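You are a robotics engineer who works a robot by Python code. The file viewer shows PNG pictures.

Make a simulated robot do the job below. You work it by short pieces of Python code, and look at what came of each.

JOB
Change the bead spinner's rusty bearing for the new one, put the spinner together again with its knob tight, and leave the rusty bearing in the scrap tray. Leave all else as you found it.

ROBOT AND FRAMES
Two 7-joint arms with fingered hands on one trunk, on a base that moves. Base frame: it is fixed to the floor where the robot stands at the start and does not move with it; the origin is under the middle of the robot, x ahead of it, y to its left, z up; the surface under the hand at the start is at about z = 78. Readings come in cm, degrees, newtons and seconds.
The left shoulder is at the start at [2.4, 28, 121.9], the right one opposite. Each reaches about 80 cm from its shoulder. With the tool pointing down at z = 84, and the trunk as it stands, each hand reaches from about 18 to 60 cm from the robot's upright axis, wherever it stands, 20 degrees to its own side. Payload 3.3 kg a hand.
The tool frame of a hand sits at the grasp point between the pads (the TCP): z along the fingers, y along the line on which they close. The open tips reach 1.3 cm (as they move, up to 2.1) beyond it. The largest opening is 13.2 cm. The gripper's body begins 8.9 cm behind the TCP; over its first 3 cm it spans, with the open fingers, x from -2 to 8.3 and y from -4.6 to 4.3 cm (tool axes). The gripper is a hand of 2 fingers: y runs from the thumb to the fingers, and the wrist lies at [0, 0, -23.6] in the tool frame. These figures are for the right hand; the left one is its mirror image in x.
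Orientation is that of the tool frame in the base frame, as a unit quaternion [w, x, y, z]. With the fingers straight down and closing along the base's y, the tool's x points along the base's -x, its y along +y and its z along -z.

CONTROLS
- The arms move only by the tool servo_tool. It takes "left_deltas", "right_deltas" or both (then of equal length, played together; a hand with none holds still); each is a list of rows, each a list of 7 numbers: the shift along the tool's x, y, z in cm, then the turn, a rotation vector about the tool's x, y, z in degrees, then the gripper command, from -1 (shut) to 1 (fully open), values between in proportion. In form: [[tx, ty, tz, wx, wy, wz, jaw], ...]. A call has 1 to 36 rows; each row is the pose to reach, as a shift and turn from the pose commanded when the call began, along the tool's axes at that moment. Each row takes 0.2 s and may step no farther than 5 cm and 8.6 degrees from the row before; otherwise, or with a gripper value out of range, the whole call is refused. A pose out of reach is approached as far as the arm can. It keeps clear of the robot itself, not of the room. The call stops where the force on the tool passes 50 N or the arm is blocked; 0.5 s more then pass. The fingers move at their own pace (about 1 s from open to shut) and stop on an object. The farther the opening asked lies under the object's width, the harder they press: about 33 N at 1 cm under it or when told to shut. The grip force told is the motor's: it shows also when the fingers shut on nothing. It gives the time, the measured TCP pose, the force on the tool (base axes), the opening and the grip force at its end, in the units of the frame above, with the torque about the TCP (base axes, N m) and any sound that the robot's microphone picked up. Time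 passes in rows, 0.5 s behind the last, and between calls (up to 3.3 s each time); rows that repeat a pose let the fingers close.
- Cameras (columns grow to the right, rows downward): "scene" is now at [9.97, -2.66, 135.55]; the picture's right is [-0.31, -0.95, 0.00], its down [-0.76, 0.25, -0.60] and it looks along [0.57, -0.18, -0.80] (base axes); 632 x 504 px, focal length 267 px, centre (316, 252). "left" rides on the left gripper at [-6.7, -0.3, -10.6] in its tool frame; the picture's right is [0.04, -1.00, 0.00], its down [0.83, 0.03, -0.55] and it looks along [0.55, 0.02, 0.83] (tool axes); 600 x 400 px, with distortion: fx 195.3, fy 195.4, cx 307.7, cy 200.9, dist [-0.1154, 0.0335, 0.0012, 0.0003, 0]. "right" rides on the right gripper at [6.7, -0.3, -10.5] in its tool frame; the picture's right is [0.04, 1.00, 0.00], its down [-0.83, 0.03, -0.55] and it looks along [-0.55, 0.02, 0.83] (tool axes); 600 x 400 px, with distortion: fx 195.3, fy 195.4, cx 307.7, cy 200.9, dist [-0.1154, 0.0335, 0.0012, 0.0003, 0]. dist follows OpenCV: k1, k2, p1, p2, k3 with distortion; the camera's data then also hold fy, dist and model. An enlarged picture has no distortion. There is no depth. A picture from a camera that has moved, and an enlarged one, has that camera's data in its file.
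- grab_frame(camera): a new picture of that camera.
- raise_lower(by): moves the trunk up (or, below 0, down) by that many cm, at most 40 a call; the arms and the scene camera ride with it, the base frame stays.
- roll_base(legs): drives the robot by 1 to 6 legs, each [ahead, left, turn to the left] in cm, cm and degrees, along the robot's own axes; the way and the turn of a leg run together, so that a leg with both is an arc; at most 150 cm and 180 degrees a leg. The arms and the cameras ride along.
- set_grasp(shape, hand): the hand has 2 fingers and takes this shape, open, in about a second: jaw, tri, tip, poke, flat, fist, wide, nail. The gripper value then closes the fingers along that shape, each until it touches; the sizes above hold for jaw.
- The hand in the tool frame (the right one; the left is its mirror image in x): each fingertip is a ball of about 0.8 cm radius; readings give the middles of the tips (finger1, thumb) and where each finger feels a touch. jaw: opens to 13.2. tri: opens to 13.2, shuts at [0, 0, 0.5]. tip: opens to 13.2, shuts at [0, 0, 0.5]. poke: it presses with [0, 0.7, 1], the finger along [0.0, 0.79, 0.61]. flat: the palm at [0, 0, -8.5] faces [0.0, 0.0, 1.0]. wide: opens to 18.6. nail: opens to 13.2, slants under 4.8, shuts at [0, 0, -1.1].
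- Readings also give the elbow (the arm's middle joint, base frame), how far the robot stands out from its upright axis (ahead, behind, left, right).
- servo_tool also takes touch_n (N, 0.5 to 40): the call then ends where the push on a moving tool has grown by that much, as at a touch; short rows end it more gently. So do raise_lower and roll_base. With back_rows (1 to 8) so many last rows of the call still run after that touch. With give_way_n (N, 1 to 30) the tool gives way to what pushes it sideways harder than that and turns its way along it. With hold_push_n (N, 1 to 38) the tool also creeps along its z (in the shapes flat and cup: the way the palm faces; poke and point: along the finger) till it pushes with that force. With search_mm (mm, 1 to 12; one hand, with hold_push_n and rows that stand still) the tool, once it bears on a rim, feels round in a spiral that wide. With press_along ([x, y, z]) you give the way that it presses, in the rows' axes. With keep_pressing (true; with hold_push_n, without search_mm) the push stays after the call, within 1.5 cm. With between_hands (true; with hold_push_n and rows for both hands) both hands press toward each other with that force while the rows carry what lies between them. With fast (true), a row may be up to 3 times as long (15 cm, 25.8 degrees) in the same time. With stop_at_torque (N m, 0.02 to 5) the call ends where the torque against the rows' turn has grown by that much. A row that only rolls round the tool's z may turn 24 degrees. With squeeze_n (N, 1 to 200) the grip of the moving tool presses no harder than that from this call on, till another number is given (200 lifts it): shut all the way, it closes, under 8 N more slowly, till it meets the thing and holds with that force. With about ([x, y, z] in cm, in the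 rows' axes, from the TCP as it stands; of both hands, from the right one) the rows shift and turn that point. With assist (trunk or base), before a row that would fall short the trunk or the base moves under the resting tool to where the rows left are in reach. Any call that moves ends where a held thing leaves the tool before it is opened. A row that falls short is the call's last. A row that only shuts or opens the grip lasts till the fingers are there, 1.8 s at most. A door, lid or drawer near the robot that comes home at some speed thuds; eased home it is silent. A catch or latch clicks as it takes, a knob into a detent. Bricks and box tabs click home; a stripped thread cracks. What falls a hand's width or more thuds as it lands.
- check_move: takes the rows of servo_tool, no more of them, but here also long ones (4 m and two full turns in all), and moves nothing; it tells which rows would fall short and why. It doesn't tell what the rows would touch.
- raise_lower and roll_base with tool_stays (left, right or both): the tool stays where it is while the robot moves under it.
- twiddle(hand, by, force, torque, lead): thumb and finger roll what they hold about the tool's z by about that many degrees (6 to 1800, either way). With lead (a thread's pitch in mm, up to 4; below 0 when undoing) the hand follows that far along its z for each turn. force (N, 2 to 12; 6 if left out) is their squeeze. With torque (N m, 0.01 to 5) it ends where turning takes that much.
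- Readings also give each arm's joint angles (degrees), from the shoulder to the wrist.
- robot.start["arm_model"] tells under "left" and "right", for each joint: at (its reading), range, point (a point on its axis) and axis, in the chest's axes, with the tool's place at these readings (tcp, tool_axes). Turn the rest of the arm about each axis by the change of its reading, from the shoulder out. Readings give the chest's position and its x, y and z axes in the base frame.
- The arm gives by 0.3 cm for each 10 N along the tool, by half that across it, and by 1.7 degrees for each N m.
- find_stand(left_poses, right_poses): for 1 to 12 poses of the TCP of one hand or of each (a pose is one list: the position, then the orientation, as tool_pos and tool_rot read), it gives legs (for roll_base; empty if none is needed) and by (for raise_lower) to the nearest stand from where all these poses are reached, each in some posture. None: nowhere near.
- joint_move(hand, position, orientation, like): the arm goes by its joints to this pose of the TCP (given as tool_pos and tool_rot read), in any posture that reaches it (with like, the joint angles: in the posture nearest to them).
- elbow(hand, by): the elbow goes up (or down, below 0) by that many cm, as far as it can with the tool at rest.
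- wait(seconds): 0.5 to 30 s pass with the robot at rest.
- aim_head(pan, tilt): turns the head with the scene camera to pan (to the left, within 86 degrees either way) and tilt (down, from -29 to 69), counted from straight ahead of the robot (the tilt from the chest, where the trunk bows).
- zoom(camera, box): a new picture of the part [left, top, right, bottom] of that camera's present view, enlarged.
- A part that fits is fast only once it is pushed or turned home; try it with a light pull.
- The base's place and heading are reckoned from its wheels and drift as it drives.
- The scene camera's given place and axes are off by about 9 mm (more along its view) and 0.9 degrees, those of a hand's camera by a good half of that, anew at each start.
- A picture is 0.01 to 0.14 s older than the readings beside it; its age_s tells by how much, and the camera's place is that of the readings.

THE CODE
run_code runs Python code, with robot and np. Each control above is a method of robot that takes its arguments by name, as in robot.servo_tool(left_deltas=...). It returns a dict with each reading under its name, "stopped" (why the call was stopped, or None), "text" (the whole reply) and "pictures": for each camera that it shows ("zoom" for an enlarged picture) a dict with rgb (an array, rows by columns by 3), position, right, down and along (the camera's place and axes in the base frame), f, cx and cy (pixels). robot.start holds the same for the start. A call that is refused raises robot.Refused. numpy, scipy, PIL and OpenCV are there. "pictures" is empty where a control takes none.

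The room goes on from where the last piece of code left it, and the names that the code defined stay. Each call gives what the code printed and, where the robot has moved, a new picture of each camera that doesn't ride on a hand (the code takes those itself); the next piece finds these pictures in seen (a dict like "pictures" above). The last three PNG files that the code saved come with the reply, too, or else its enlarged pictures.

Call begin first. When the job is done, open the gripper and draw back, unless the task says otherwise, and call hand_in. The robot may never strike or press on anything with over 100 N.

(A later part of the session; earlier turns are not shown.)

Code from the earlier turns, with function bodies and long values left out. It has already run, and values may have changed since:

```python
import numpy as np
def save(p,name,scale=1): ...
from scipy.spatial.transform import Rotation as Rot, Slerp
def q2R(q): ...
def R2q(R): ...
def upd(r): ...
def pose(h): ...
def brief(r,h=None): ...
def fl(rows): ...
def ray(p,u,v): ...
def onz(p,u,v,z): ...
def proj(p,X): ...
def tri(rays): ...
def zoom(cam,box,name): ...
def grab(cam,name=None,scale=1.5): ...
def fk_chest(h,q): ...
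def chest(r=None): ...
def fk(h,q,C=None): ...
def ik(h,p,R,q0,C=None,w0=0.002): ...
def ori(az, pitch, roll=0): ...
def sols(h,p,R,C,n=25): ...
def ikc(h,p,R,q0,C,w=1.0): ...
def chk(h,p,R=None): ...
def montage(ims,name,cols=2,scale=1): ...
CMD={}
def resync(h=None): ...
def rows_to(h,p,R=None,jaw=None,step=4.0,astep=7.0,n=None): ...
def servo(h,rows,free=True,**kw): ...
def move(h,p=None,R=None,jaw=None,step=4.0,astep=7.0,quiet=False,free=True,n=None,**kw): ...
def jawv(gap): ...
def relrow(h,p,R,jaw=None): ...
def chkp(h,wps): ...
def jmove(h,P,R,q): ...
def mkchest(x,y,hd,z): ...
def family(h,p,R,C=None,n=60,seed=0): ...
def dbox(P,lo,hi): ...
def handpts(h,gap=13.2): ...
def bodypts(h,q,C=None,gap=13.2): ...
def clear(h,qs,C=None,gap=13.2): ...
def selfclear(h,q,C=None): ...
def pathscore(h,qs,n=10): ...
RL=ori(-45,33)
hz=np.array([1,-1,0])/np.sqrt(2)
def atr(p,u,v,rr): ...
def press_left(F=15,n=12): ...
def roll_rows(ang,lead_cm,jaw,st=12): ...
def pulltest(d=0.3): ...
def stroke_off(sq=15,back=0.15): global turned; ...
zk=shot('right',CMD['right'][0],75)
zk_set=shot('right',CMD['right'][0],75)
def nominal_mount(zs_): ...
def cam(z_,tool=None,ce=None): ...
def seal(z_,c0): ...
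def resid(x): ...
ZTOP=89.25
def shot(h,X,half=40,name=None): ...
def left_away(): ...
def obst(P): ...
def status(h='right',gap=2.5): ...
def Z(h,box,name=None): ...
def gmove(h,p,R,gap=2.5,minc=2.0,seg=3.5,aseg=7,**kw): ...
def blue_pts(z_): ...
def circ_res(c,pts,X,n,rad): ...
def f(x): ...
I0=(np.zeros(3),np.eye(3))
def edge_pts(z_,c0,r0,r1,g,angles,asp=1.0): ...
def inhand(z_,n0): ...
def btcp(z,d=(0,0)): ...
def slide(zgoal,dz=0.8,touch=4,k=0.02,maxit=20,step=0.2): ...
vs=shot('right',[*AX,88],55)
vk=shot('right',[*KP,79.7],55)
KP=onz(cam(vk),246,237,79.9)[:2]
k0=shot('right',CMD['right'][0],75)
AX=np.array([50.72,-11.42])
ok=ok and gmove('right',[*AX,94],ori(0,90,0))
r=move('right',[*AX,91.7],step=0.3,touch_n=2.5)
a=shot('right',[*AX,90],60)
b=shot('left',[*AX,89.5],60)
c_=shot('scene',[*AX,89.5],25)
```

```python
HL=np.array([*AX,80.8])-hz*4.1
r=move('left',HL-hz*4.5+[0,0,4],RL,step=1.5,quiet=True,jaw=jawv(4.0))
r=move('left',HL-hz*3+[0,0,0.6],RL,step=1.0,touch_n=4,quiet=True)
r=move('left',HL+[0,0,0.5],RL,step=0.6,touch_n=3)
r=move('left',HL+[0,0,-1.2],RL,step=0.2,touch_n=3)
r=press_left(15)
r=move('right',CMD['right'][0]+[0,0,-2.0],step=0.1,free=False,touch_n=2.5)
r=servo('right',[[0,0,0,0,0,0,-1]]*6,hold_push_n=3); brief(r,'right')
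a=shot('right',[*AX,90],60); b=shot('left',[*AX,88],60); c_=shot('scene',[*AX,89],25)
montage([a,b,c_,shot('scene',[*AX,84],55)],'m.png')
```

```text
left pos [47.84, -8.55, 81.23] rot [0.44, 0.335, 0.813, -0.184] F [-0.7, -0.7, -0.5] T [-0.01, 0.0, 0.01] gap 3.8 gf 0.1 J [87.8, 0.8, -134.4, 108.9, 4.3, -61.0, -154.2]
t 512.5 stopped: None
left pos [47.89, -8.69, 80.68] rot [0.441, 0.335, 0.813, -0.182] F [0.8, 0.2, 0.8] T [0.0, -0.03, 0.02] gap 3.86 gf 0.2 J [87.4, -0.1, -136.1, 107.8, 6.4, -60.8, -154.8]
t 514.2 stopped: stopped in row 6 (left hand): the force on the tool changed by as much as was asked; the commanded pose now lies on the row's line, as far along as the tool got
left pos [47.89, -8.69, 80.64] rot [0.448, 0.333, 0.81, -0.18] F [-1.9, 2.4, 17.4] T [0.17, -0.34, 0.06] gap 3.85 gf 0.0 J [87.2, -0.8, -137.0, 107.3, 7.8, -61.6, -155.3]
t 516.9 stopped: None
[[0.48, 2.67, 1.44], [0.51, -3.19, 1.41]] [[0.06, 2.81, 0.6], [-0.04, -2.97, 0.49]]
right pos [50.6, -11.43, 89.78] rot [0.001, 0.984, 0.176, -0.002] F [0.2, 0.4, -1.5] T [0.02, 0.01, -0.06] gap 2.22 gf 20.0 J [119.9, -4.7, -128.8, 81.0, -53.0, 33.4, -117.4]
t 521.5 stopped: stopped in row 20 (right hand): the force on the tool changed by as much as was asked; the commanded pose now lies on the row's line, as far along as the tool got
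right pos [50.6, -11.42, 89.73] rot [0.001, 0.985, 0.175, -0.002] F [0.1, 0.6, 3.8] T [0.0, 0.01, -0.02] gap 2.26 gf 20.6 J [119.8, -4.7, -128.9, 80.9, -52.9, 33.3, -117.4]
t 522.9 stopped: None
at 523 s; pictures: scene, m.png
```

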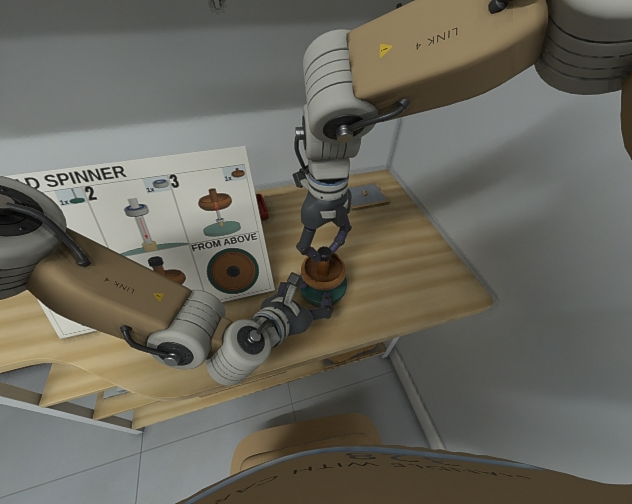

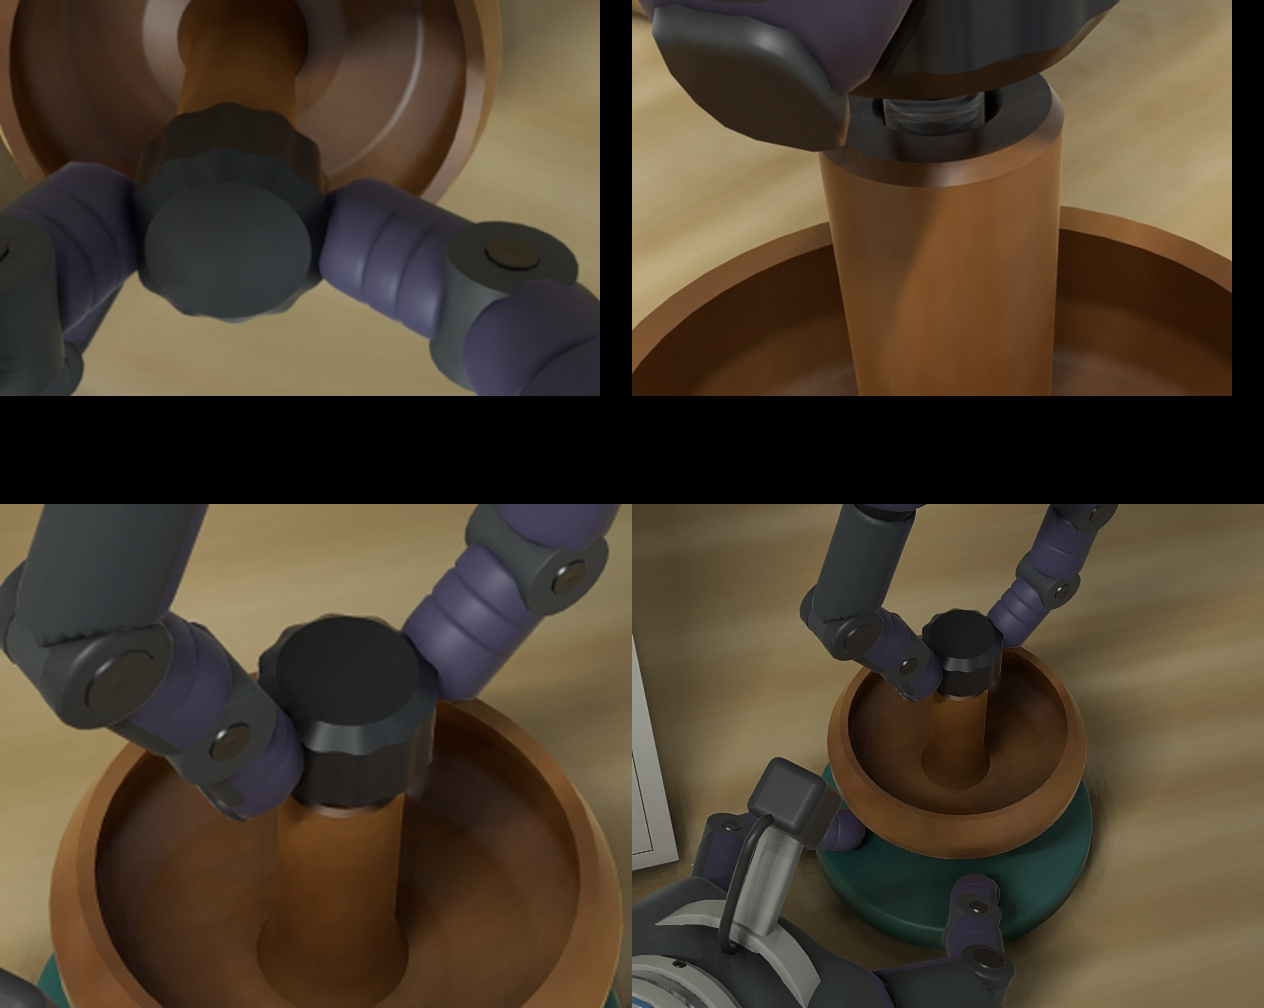

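```python
def rollnow(): return float(Rot.from_matrix(ori(0,90,0).T@pose('right')[1]).as_euler('zyx',degrees=True)[0])
on=0
for k in range(4):
    r=servo('right',roll_rows(62,0,-1,st=8)+[[0,0,0,0,0,62,-1]]*3,hold_push_n=3,stop_at_torque=0.12); on+=62
    print(on,r['right_tool_pos'],'F',r['right_force'],'T',r['right_torque'],'J7',r['right_joint angles'][6],r['right_finger_gap'],r['stopped'])
    if r['stopped']: break
f=pulltest(0.3)
a=shot('right',[*AX,90],60); b=shot('left',[*AX,88],60)
montage([a,b],'m.png'); print(rollnow())
```

```text
62 [50.85, -11.41, 89.68] F [0.1, 2.0, 2.5] T [0.03, -0.03, 0.04] J7 -63.9 2.26 None
124 [50.84, -11.35, 89.61] F [4.6, 3.1, 3.0] T [0.0, -0.06, 0.0] J7 -7.6 2.25 None
186 [50.92, -11.48, 89.75] F [3.3, 0.5, 2.6] T [-0.03, -0.04, 0.06] J7 51.1 2.25 None
248 [50.67, -11.53, 89.51] F [2.8, -1.0, 0.9] T [-0.02, -0.02, 0.06] J7 113.3 2.25 None
pull: Fz 0.9 -> -4.4 z 89.51 -> 89.55 gap 2.28 None
47.90201784552013
at 534 s; pictures: scene, m.png
```

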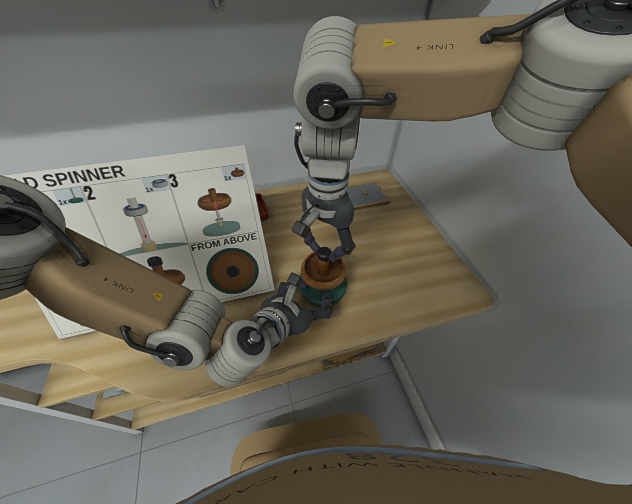

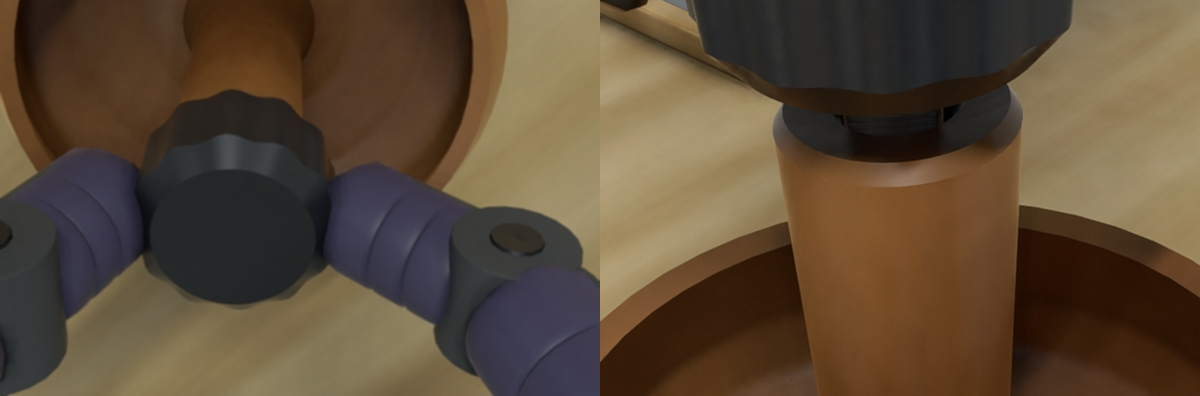

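```python
def regrip(z,roll,sq):
    servo('right',[[0,0,0,0,0,0,jawv(3.9)]]*4,free=False)
    cur=rollnow(); 
    if cur>110: cur-=360
    d=roll-cur
    if abs(d)>5: servo('right',roll_rows(d,0,jawv(3.9),st=20)+[[0,0,0,0,0,d,jawv(3.9)]])
    move('right',[*AX,z],ori(0,90,roll),quiet=True); move('right',[*AX,z],ori(0,90,roll),quiet=True)
    im=shot('left',[*AX,88],60)
    servo('right',[[0,0,0,0,0,0,jawv(3.0)]]*2,free=False)
    r=servo('right',[[0,0,0,0,0,0,-1]]*4,free=False,squeeze_n=sq); print('grip',r['right_tool_pos'],r['right_force'],r['right_finger_gap'],r['right_fingertips'])
    return im
AX=np.array([50.76,-11.44])
servo('right',[[0,0,0.2,0,0,0,-1]]*2,free=False)
ims=[]
for k in range(2):
    ims.append(regrip(89.25+0.2*max(0,1080-on)/360,-225,20))
    r=servo('right',roll_rows(270,0.2,-1,st=10)+[[0,0,0.15,0,0,270,-1]]*3,free=False,stop_at_torque=0.12); 
    a_=rollnow(); a_=a_-360 if a_>110 else a_; on+=a_+225
    print(on,r['right_tool_pos'],'F',r['right_force'],'T',r['right_torque'],'J7',r['right_joint angles'][6],r['right_finger_gap'],r['stopped'],'L',r['left_force'])
    if r['stopped']: break
ims+=[shot('left',[*AX,88],60),shot('right',[*AX,90],60)]; montage(ims,'m.png')
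```

```text
grip [50.74, -11.41, 89.82] [-0.9, 0.5, 0.7] 2.58 [[-0.05, 1.81, 0.35], [-0.03, -1.96, 0.45]]
518.1779670985653 [50.73, -11.37, 89.76] F [1.2, 0.3, 0.2] T [-0.04, 0.01, 0.03] J7 117.6 2.55 None L [-1.7, 1.6, 14.1]
grip [50.72, -11.52, 89.52] [0.1, -0.9, -0.6] 2.4 [[0.01, 1.92, 0.59], [-0.06, -1.84, 0.42]]
788.3120258132631 [50.71, -11.4, 89.58] F [0.5, 0.8, 0.8] T [-0.01, 0.01, 0.02] J7 117.3 2.34 None L [-0.8, 0.9, 15.7]
at 566 s; pictures: scene, m.png
```

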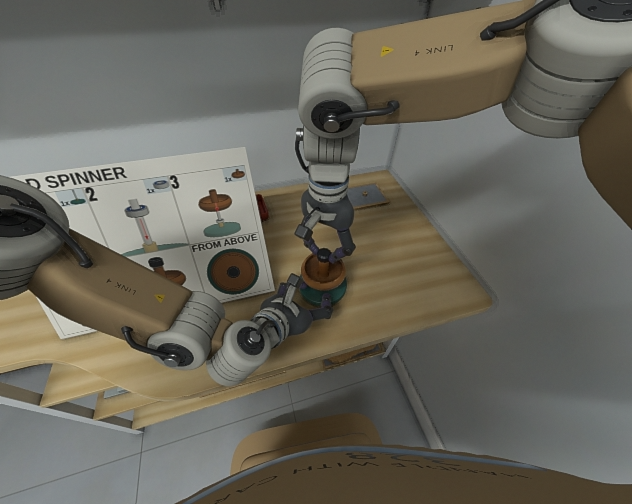

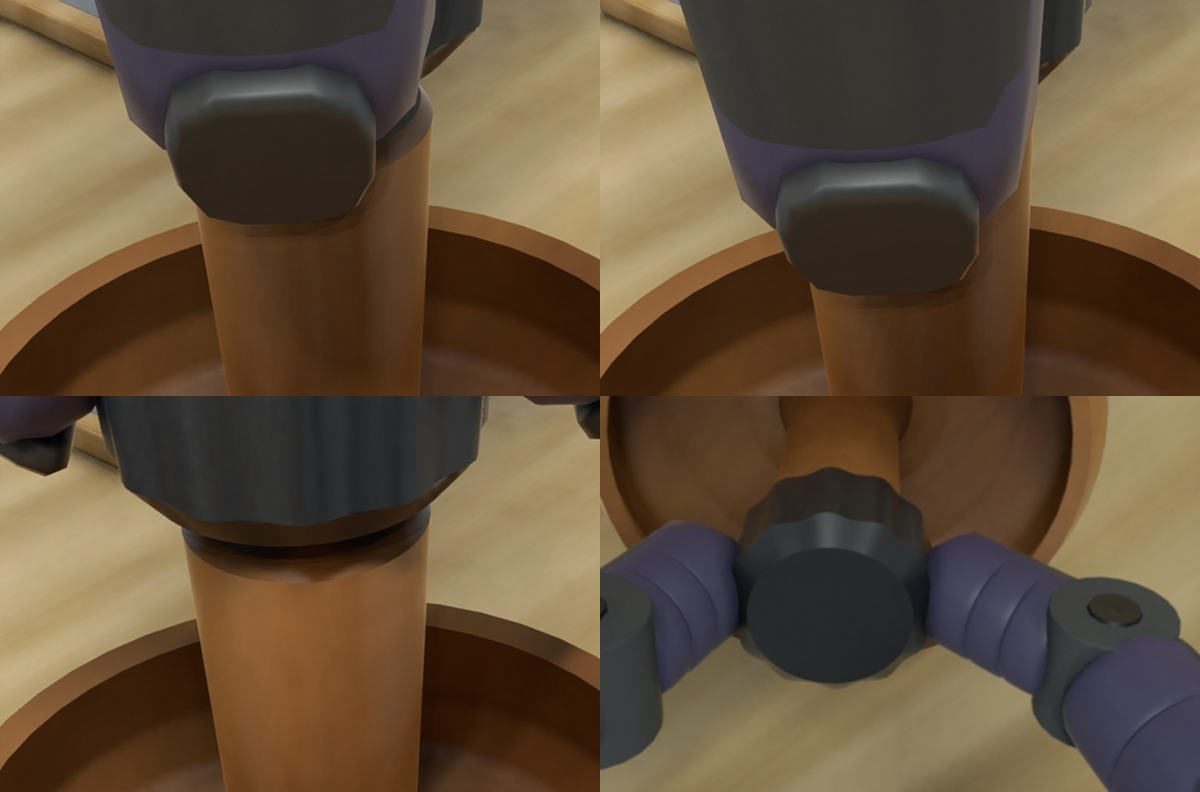

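```python
ims=[regrip(89.3,-225,25)]
r=servo('right',roll_rows(200,0.2,-1,st=8)+[[0,0,0.11,0,0,200,-1]]*3,free=False,stop_at_torque=0.1)
a_=rollnow(); a_=a_-360 if a_>110 else a_; on+=a_+225
print(on,r['right_tool_pos'],'F',r['right_force'],'T',r['right_torque'],'J7',r['right_joint angles'][6],r['right_finger_gap'],r['stopped'],'L',r['left_force'])
if not r['stopped']:
    ims.append(regrip(89.2,-135,28)); 
    r=servo('right',roll_rows(170,0.2,-1,st=5)+[[0,0,0.094,0,0,170,-1]]*2,free=False,stop_at_torque=0.1)
    a_=rollnow(); on+=a_+135
    print(on,r['right_tool_pos'],'F',r['right_force'],'T',r['right_torque'],'J7',r['right_joint angles'][6],r['right_finger_gap'],r['stopped'],'L',r['left_force'])
r=upd(robot.wait(seconds=1)); brief(r)
ims+=[shot('left',[*AX,88],60),shot('right',[*AX,90],60)]; montage(ims,'m.png')
```

```text
grip [50.7, -11.41, 89.31] [0.3, 0.1, 1.2] 2.22 [[0.04, 1.87, 0.55], [-0.03, -1.75, 0.44]]
988.2419791128407 [50.75, -11.43, 89.23] F [-0.7, -1.8, -0.4] T [0.02, 0.03, 0.0] J7 46.7 2.22 None L [-1.8, 2.9, 13.7]
grip [50.6, -11.33, 89.1] [0.3, -1.3, 0.3] 2.67 [[-0.03, 1.76, 0.42], [-0.03, -1.89, 0.36]]
1072.8277539287692 [50.78, -11.41, 89.17] F [0.3, 0.3, 0.0] T [0.02, 0.03, 0.02] J7 20.8 2.62 stopped in row 18 (right hand): the torque grew by the amount asked; the commanded pose is now the measured one L [-1.6, 0.6, 15.2]
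left pos [47.93, -8.54, 80.58] rot [0.447, 0.335, 0.809, -0.183] F [-0.8, 1.1, 15.9] T [0.03, -0.23, 0.0] gap 3.94 gf 0.2 J [87.5, -1.0, -137.8, 107.2, 9.0, -61.0, -155.5]
right pos [50.78, -11.41, 89.17] rot [-0.003, -0.426, 0.905, 0.002] F [1.5, 0.3, 0.6] T [0.01, 0.04, 0.01] gap 2.62 gf 29.0 J [109.5, -1.2, -112.4, 74.4, -72.7, 22.9, 20.9]
t 592.7 stopped: None
at 593 s; pictures: scene, m.png
```

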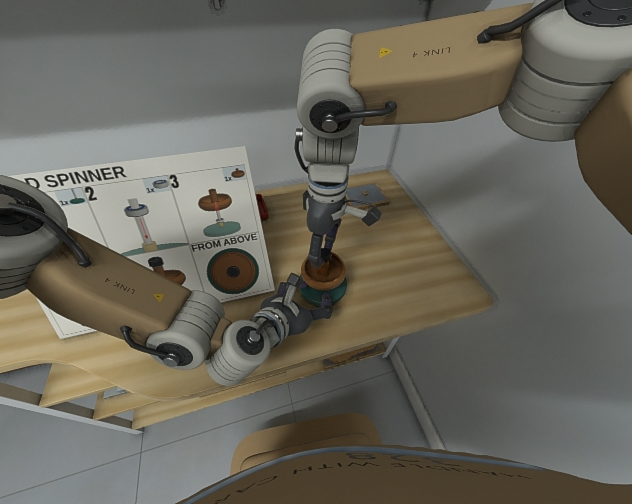

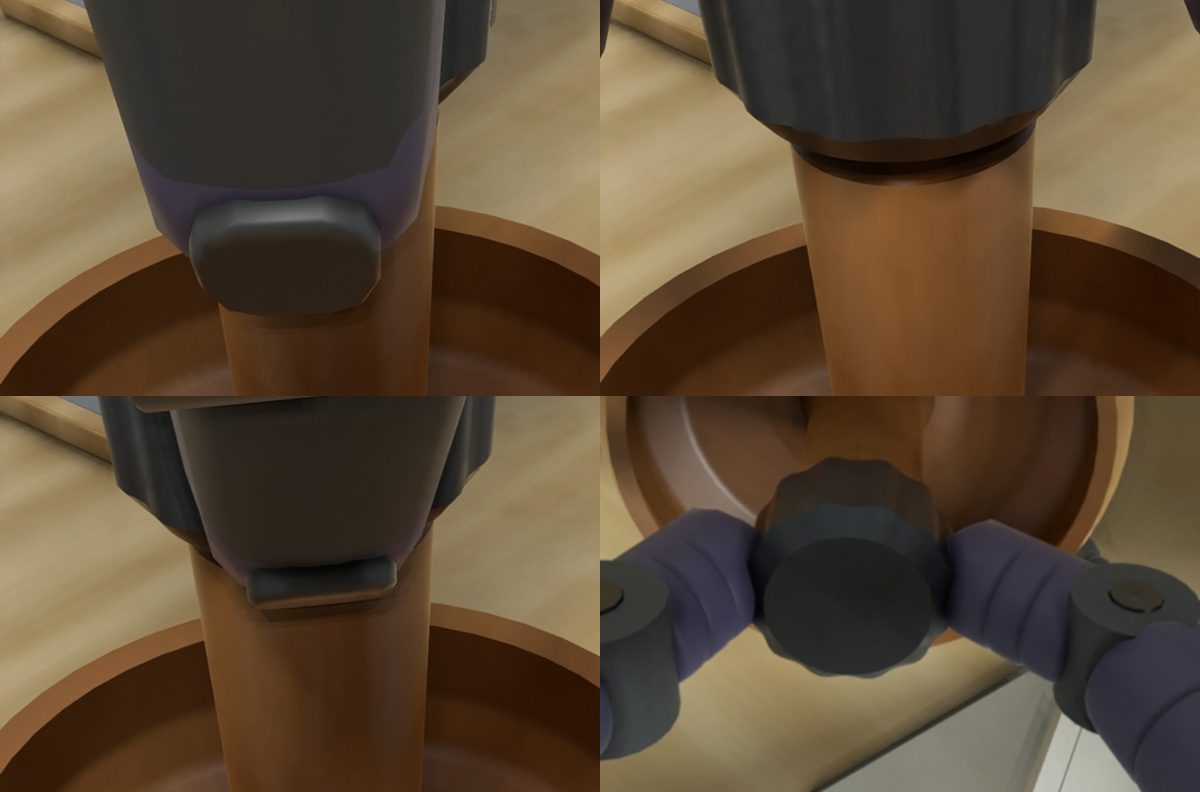

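```python
tq=[]
for i in range(22):
    r=servo('right',[[0,0,0,0,0,2,-1]]*6,free=False)
    T=r['right_torque'][2]; tq.append(T)
    snd=[l for l in r['text'].split('\n') if 'sound' in l.lower() or 'heard' in l.lower() or 'click' in l.lower() or 'crack' in l.lower()]
    print(2*(i+1),'Tz',T,'roll',round(rollnow(),1),'F',r['right_force'],'gap',r['right_finger_gap'],'LT',r['left_torque'][2],snd,r['stopped'])
    if T>0.28 or snd or r['stopped']: break
t1=shot('right',[*AX,90],60); montage([ims[-1],t1,shot('left',[*AX,88],60),shot('scene',[*AX,85],50)],'m.png')
```

```text
2 Tz 0.16 roll -48.5 F [0.4, 0.9, 0.0] gap 2.62 LT 0.03 [] None
4 Tz 0.16 roll -46.3 F [0.8, 1.6, -0.1] gap 2.62 LT -0.06 [] None
6 Tz 0.22 roll -44.7 F [0.6, 1.3, 0.7] gap 2.62 LT -0.09 [] None
8 Tz 0.23 roll -42.5 F [-0.3, 0.5, -0.5] gap 2.62 LT -0.13 [] None
10 Tz 0.17 roll -40.7 F [0.6, 1.2, 0.9] gap 2.66 LT -0.09 [] None
12 Tz 0.21 roll -38.6 F [0.5, 3.1, 0.9] gap 2.66 LT -0.01 [] None
14 Tz 0.22 roll -36.6 F [0.8, -0.9, 0.6] gap 2.66 LT -0.07 [] None
16 Tz 0.31 roll -34.7 F [1.9, 0.7, 0.3] gap 2.66 LT -0.14 [] None
at 603 s; pictures: scene, m.png
```

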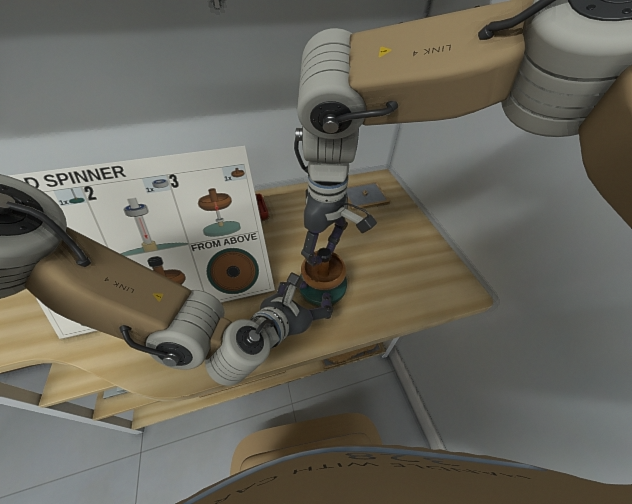

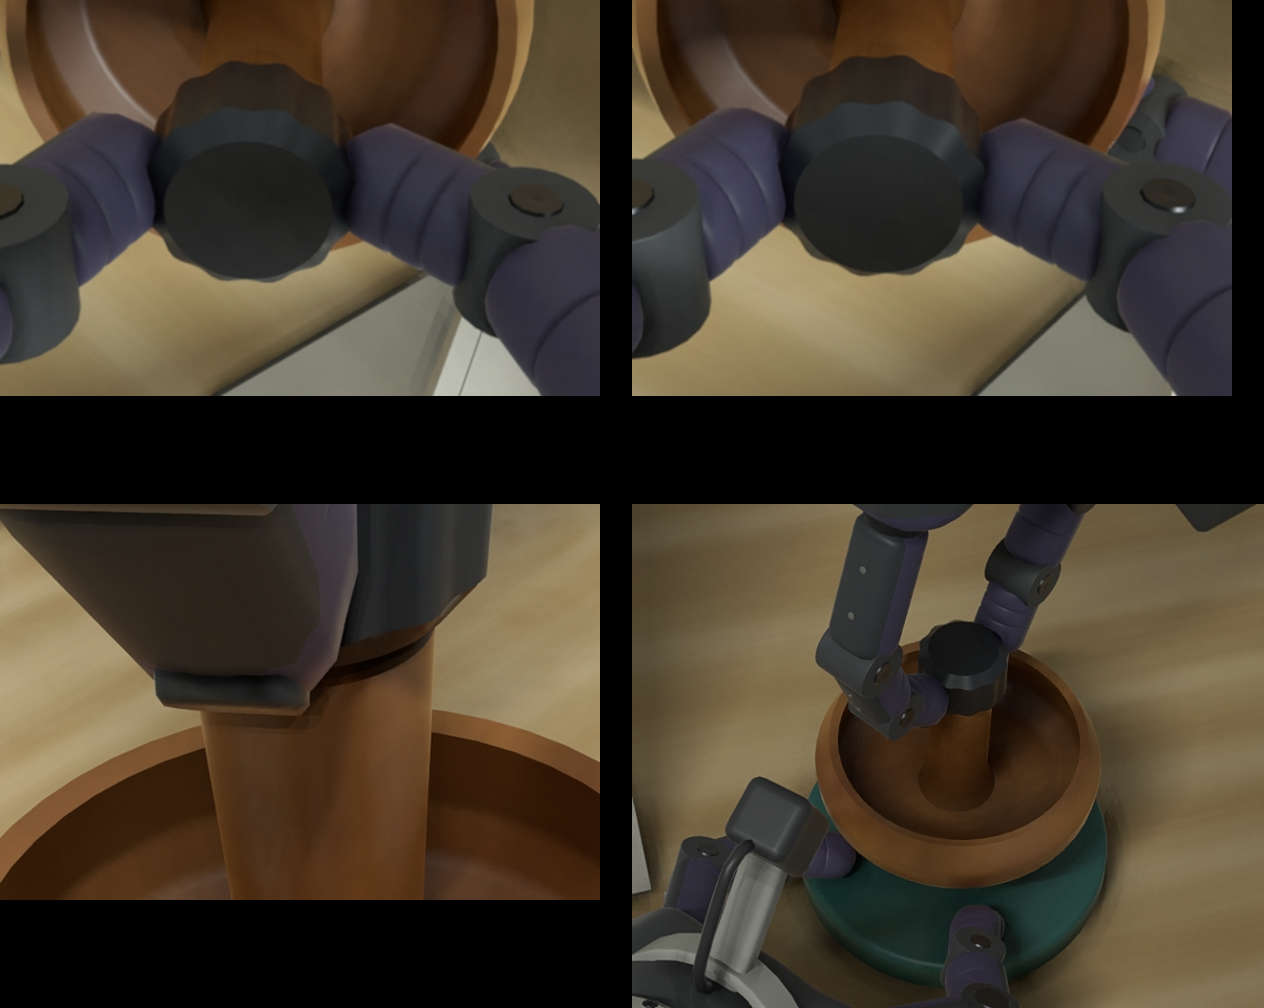

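```python
r=upd(robot.wait(seconds=1.5)); print('hold',r['right_torque'],round(rollnow(),1))
for i in range(2):
    r=servo('right',[[0,0,0,0,0,1,-1]]*8,free=False); T=r['right_torque'][2]
    print('Tz',T,'roll',round(rollnow(),1),'F',r['right_force'],'LT',r['left_torque'],r['left_force'],r['stopped'],[k for k in r.keys() if 'sound' in k.lower()])
    if T>0.36: break
t2=shot('right',[*AX,90],60); montage([t1,t2],'m.png')
```

```text
hold [0.04, 0.01, 0.34] -34.7
Tz 0.33 roll -33.7 F [1.8, 2.4, -0.1] LT [0.01, -0.19, -0.03] [-0.1, 0.6, 15.0] None []
Tz 0.36 roll -32.8 F [4.6, 0.3, -0.4] LT [0.03, -0.24, -0.06] [-1.7, 1.8, 14.9] None []
at 608 s; pictures: scene, m.png
```

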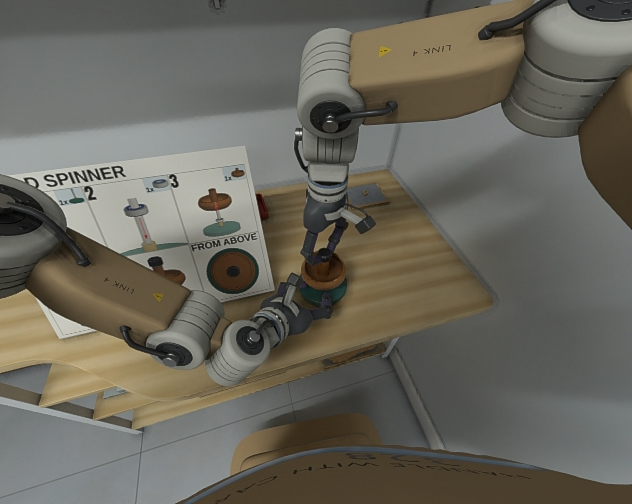

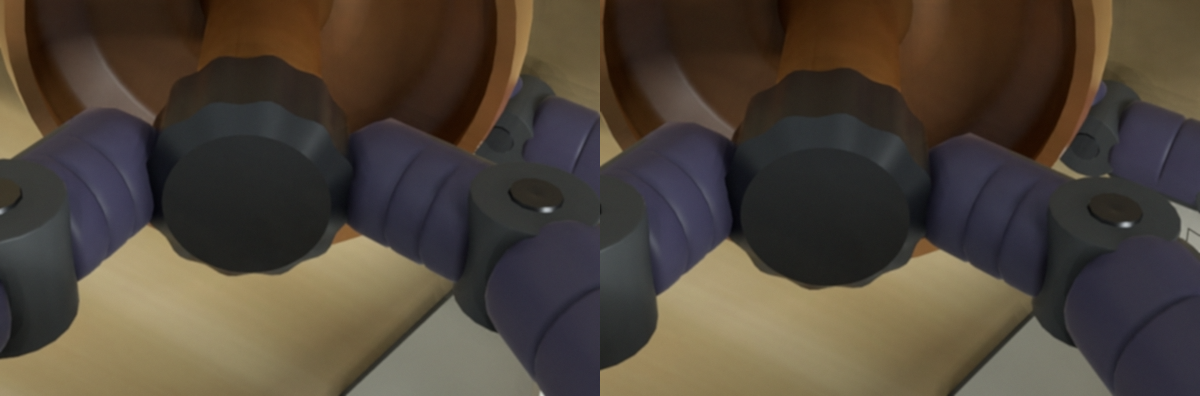

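```python
r=servo('right',[[0,0,0,0,0,-0.7,-1]]*3,free=False); print(r['right_torque'])
r=servo('right',[[0,0,0,0,0,0,jawv(3.2)]]*3+[[0,0,0,0,0,0,jawv(4.5)]]*3,free=False); brief(r,'right')
resync('right')
r=move('right',CMD['right'][0]+[0,0,7],step=1,touch_n=4)
a=shot('left',[*AX,88],60); pl=grab('left','l.png')
left_away()
r=move('right',[50,-17,99],ori(0,90,0),jaw=1.0); status(gap=13.2)
montage([a,shot('scene',[*AX,84],40)],'m.png')
```

```text
[-0.02, 0.0, 0.31]
right pos [50.77, -11.42, 89.2] rot [-0.002, -0.283, 0.959, 0.0] F [-1.5, -0.7, -0.3] T [-0.01, 0.01, -0.02] gap 4.49 gf 0.1 J [110.5, -1.6, -113.8, 74.7, -71.3, 24.2, 39.2]
t 611.3 stopped: None
right pos [50.69, -11.48, 96.03] rot [-0.002, -0.283, 0.959, 0.0] F [0.4, 0.1, 0.6] T [0.0, 0.01, 0.01] gap 4.46 gf 0.1 J [121.5, -2.4, -116.4, 75.1, -71.1, 35.5, 39.2]
t 614.6 stopped: None
left pos [43.89, 2.14, 91.97] rot [0.388, 0.346, 0.838, -0.163] F [-0.1, -0.6, 0.0] T [0.01, -0.01, -0.03] gap 3.98 gf 0.0 J [103.2, 17.1, -109.4, 142.7, -60.9, -55.1, -103.9]
t 620.2 stopped: None
[42.07, 31.84, 120.76]
right pos [49.94, -17.1, 98.96] rot [0.0, 0.001, 1.0, 0.002] F [0.4, 0.5, -0.2] T [0.04, 0.02, -0.02] gap 13.19 gf 0.2 J [127.4, 7.6, -118.1, 84.8, -70.6, 36.7, 70.5]
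t 621.7 stopped: None
  base [8.42, 0.36, -4.2] tcp [49.94, -17.1, 98.96] elbow [33.34, -31.07, 132.29] {'spinner': (8.8, 0)} gap 13.19 None
at 622 s; pictures: scene, l.png, m.png
```

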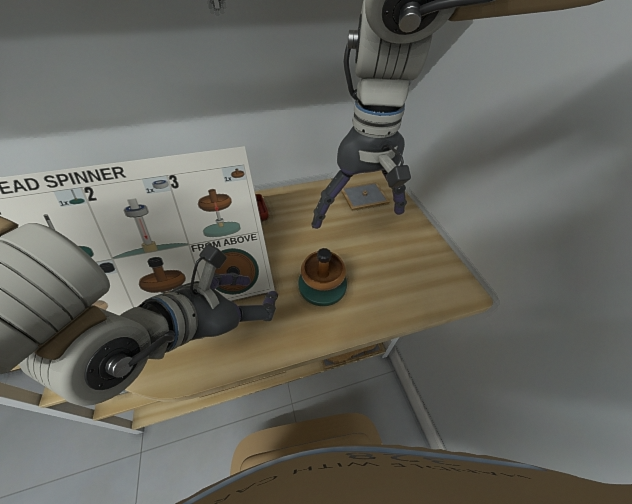

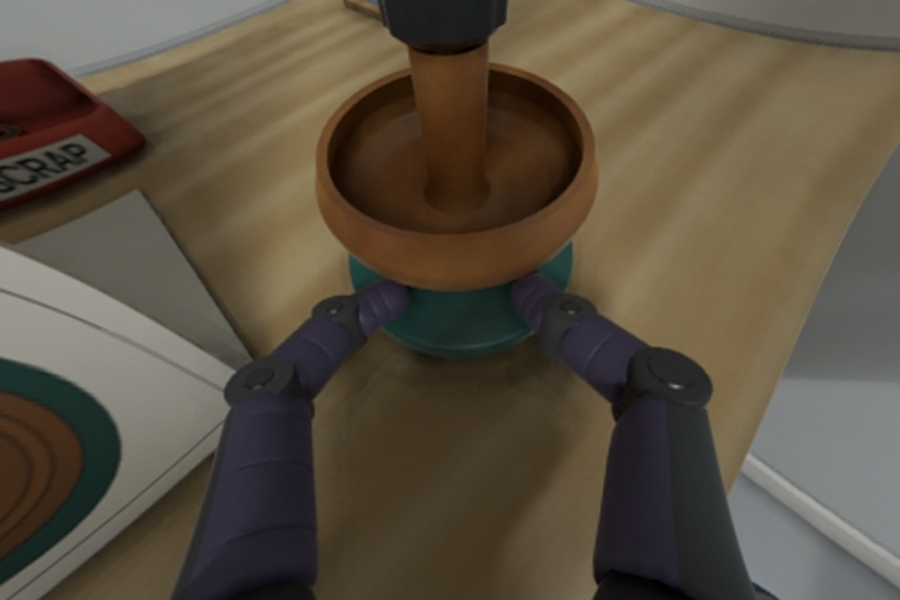

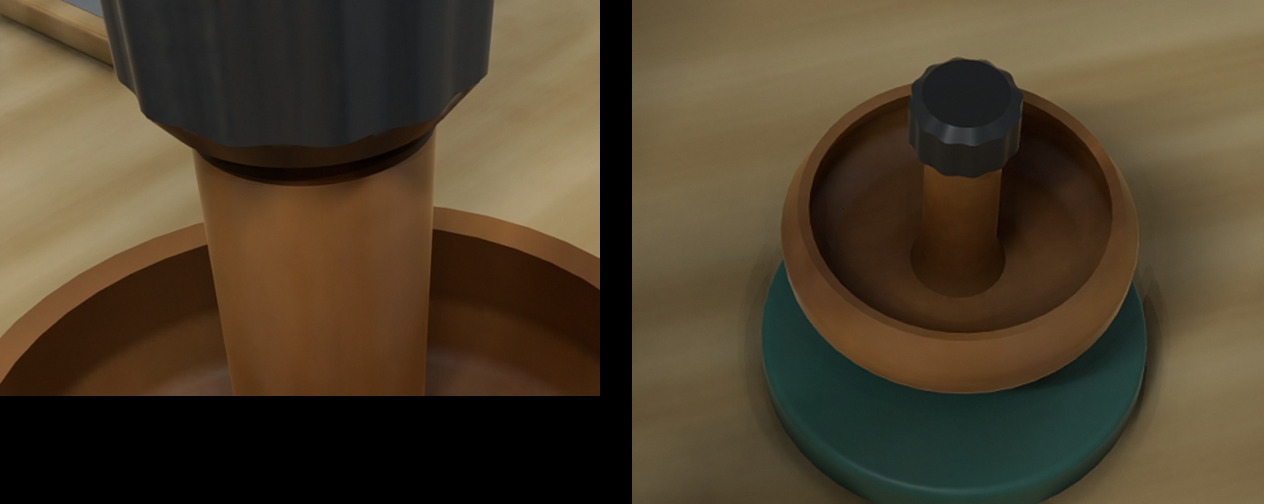

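```python
r=servo('left',[[0,0,0,0,0,0,1]]*5)
ft=shot('right',[79.6,3.8,79.5],45)
r=upd(robot.roll_base(legs=[[-12,3,0]])); resync(); status(gap=13.2); status('left',13.2)
r=upd(robot.wait(seconds=2)); brief(r)
fs=shot('scene',[*AX,83],45)
montage([np.asarray(ft['rgb'])[::-1,::-1],fs],'m.png'); grab('right','r.png')
```

```text
base [-3.77, 3.97, -4.3] tcp [38.14, -13.16, 98.99] elbow [21.74, -27.24, 132.16] {} gap 13.19 None
  base [-3.77, 3.97, -4.3] tcp [32.14, 6.04, 91.93] elbow [30.26, 35.46, 121.12] {} gap 13.21 None
left pos [32.34, 6.02, 91.9] rot [0.388, 0.346, 0.839, -0.163] F [0.2, -0.1, 0.1] T [0.01, 0.0, -0.01] gap 13.21 gf 0.0 J [103.3, 17.0, -109.4, 142.6, -60.9, -55.1, -103.8]
right pos [38.21, -13.03, 99.03] rot [-0.001, -0.001, 1.0, 0.002] F [0.0, 0.4, 0.2] T [-0.02, 0.03, -0.02] gap 13.19 gf 0.0 J [127.4, 7.6, -118.1, 84.7, -70.6, 36.8, 70.3]
t 627.3 stopped: None
at 627 s; pictures: scene, m.png, r.png
```

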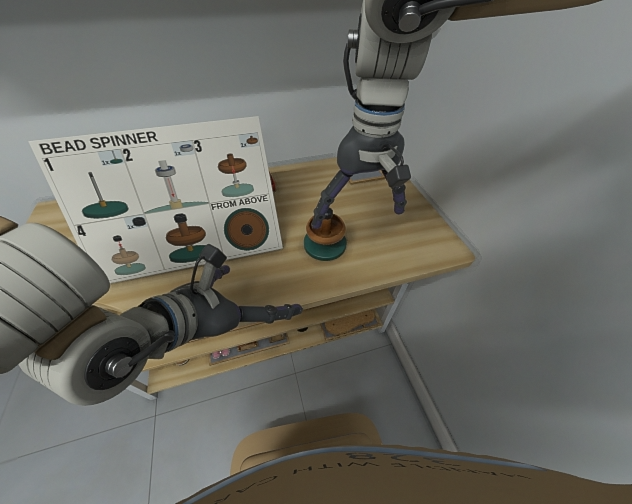

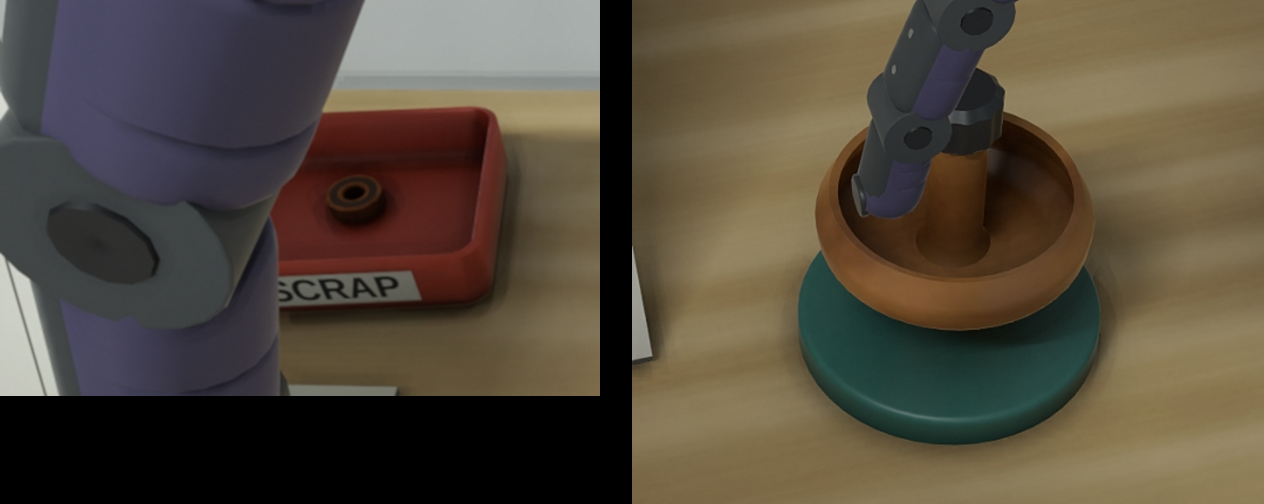

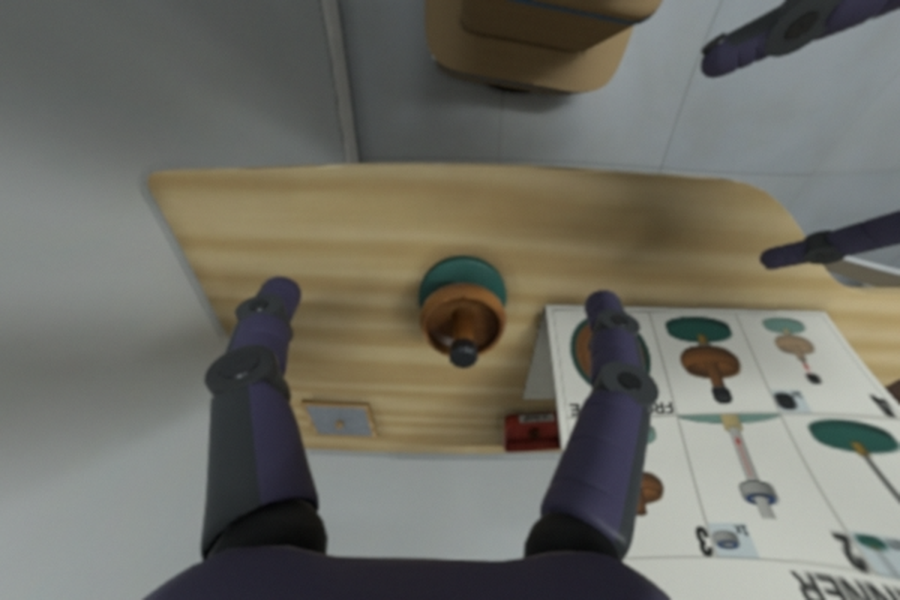

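Request:
hand_in()

```text
Handed in.
```

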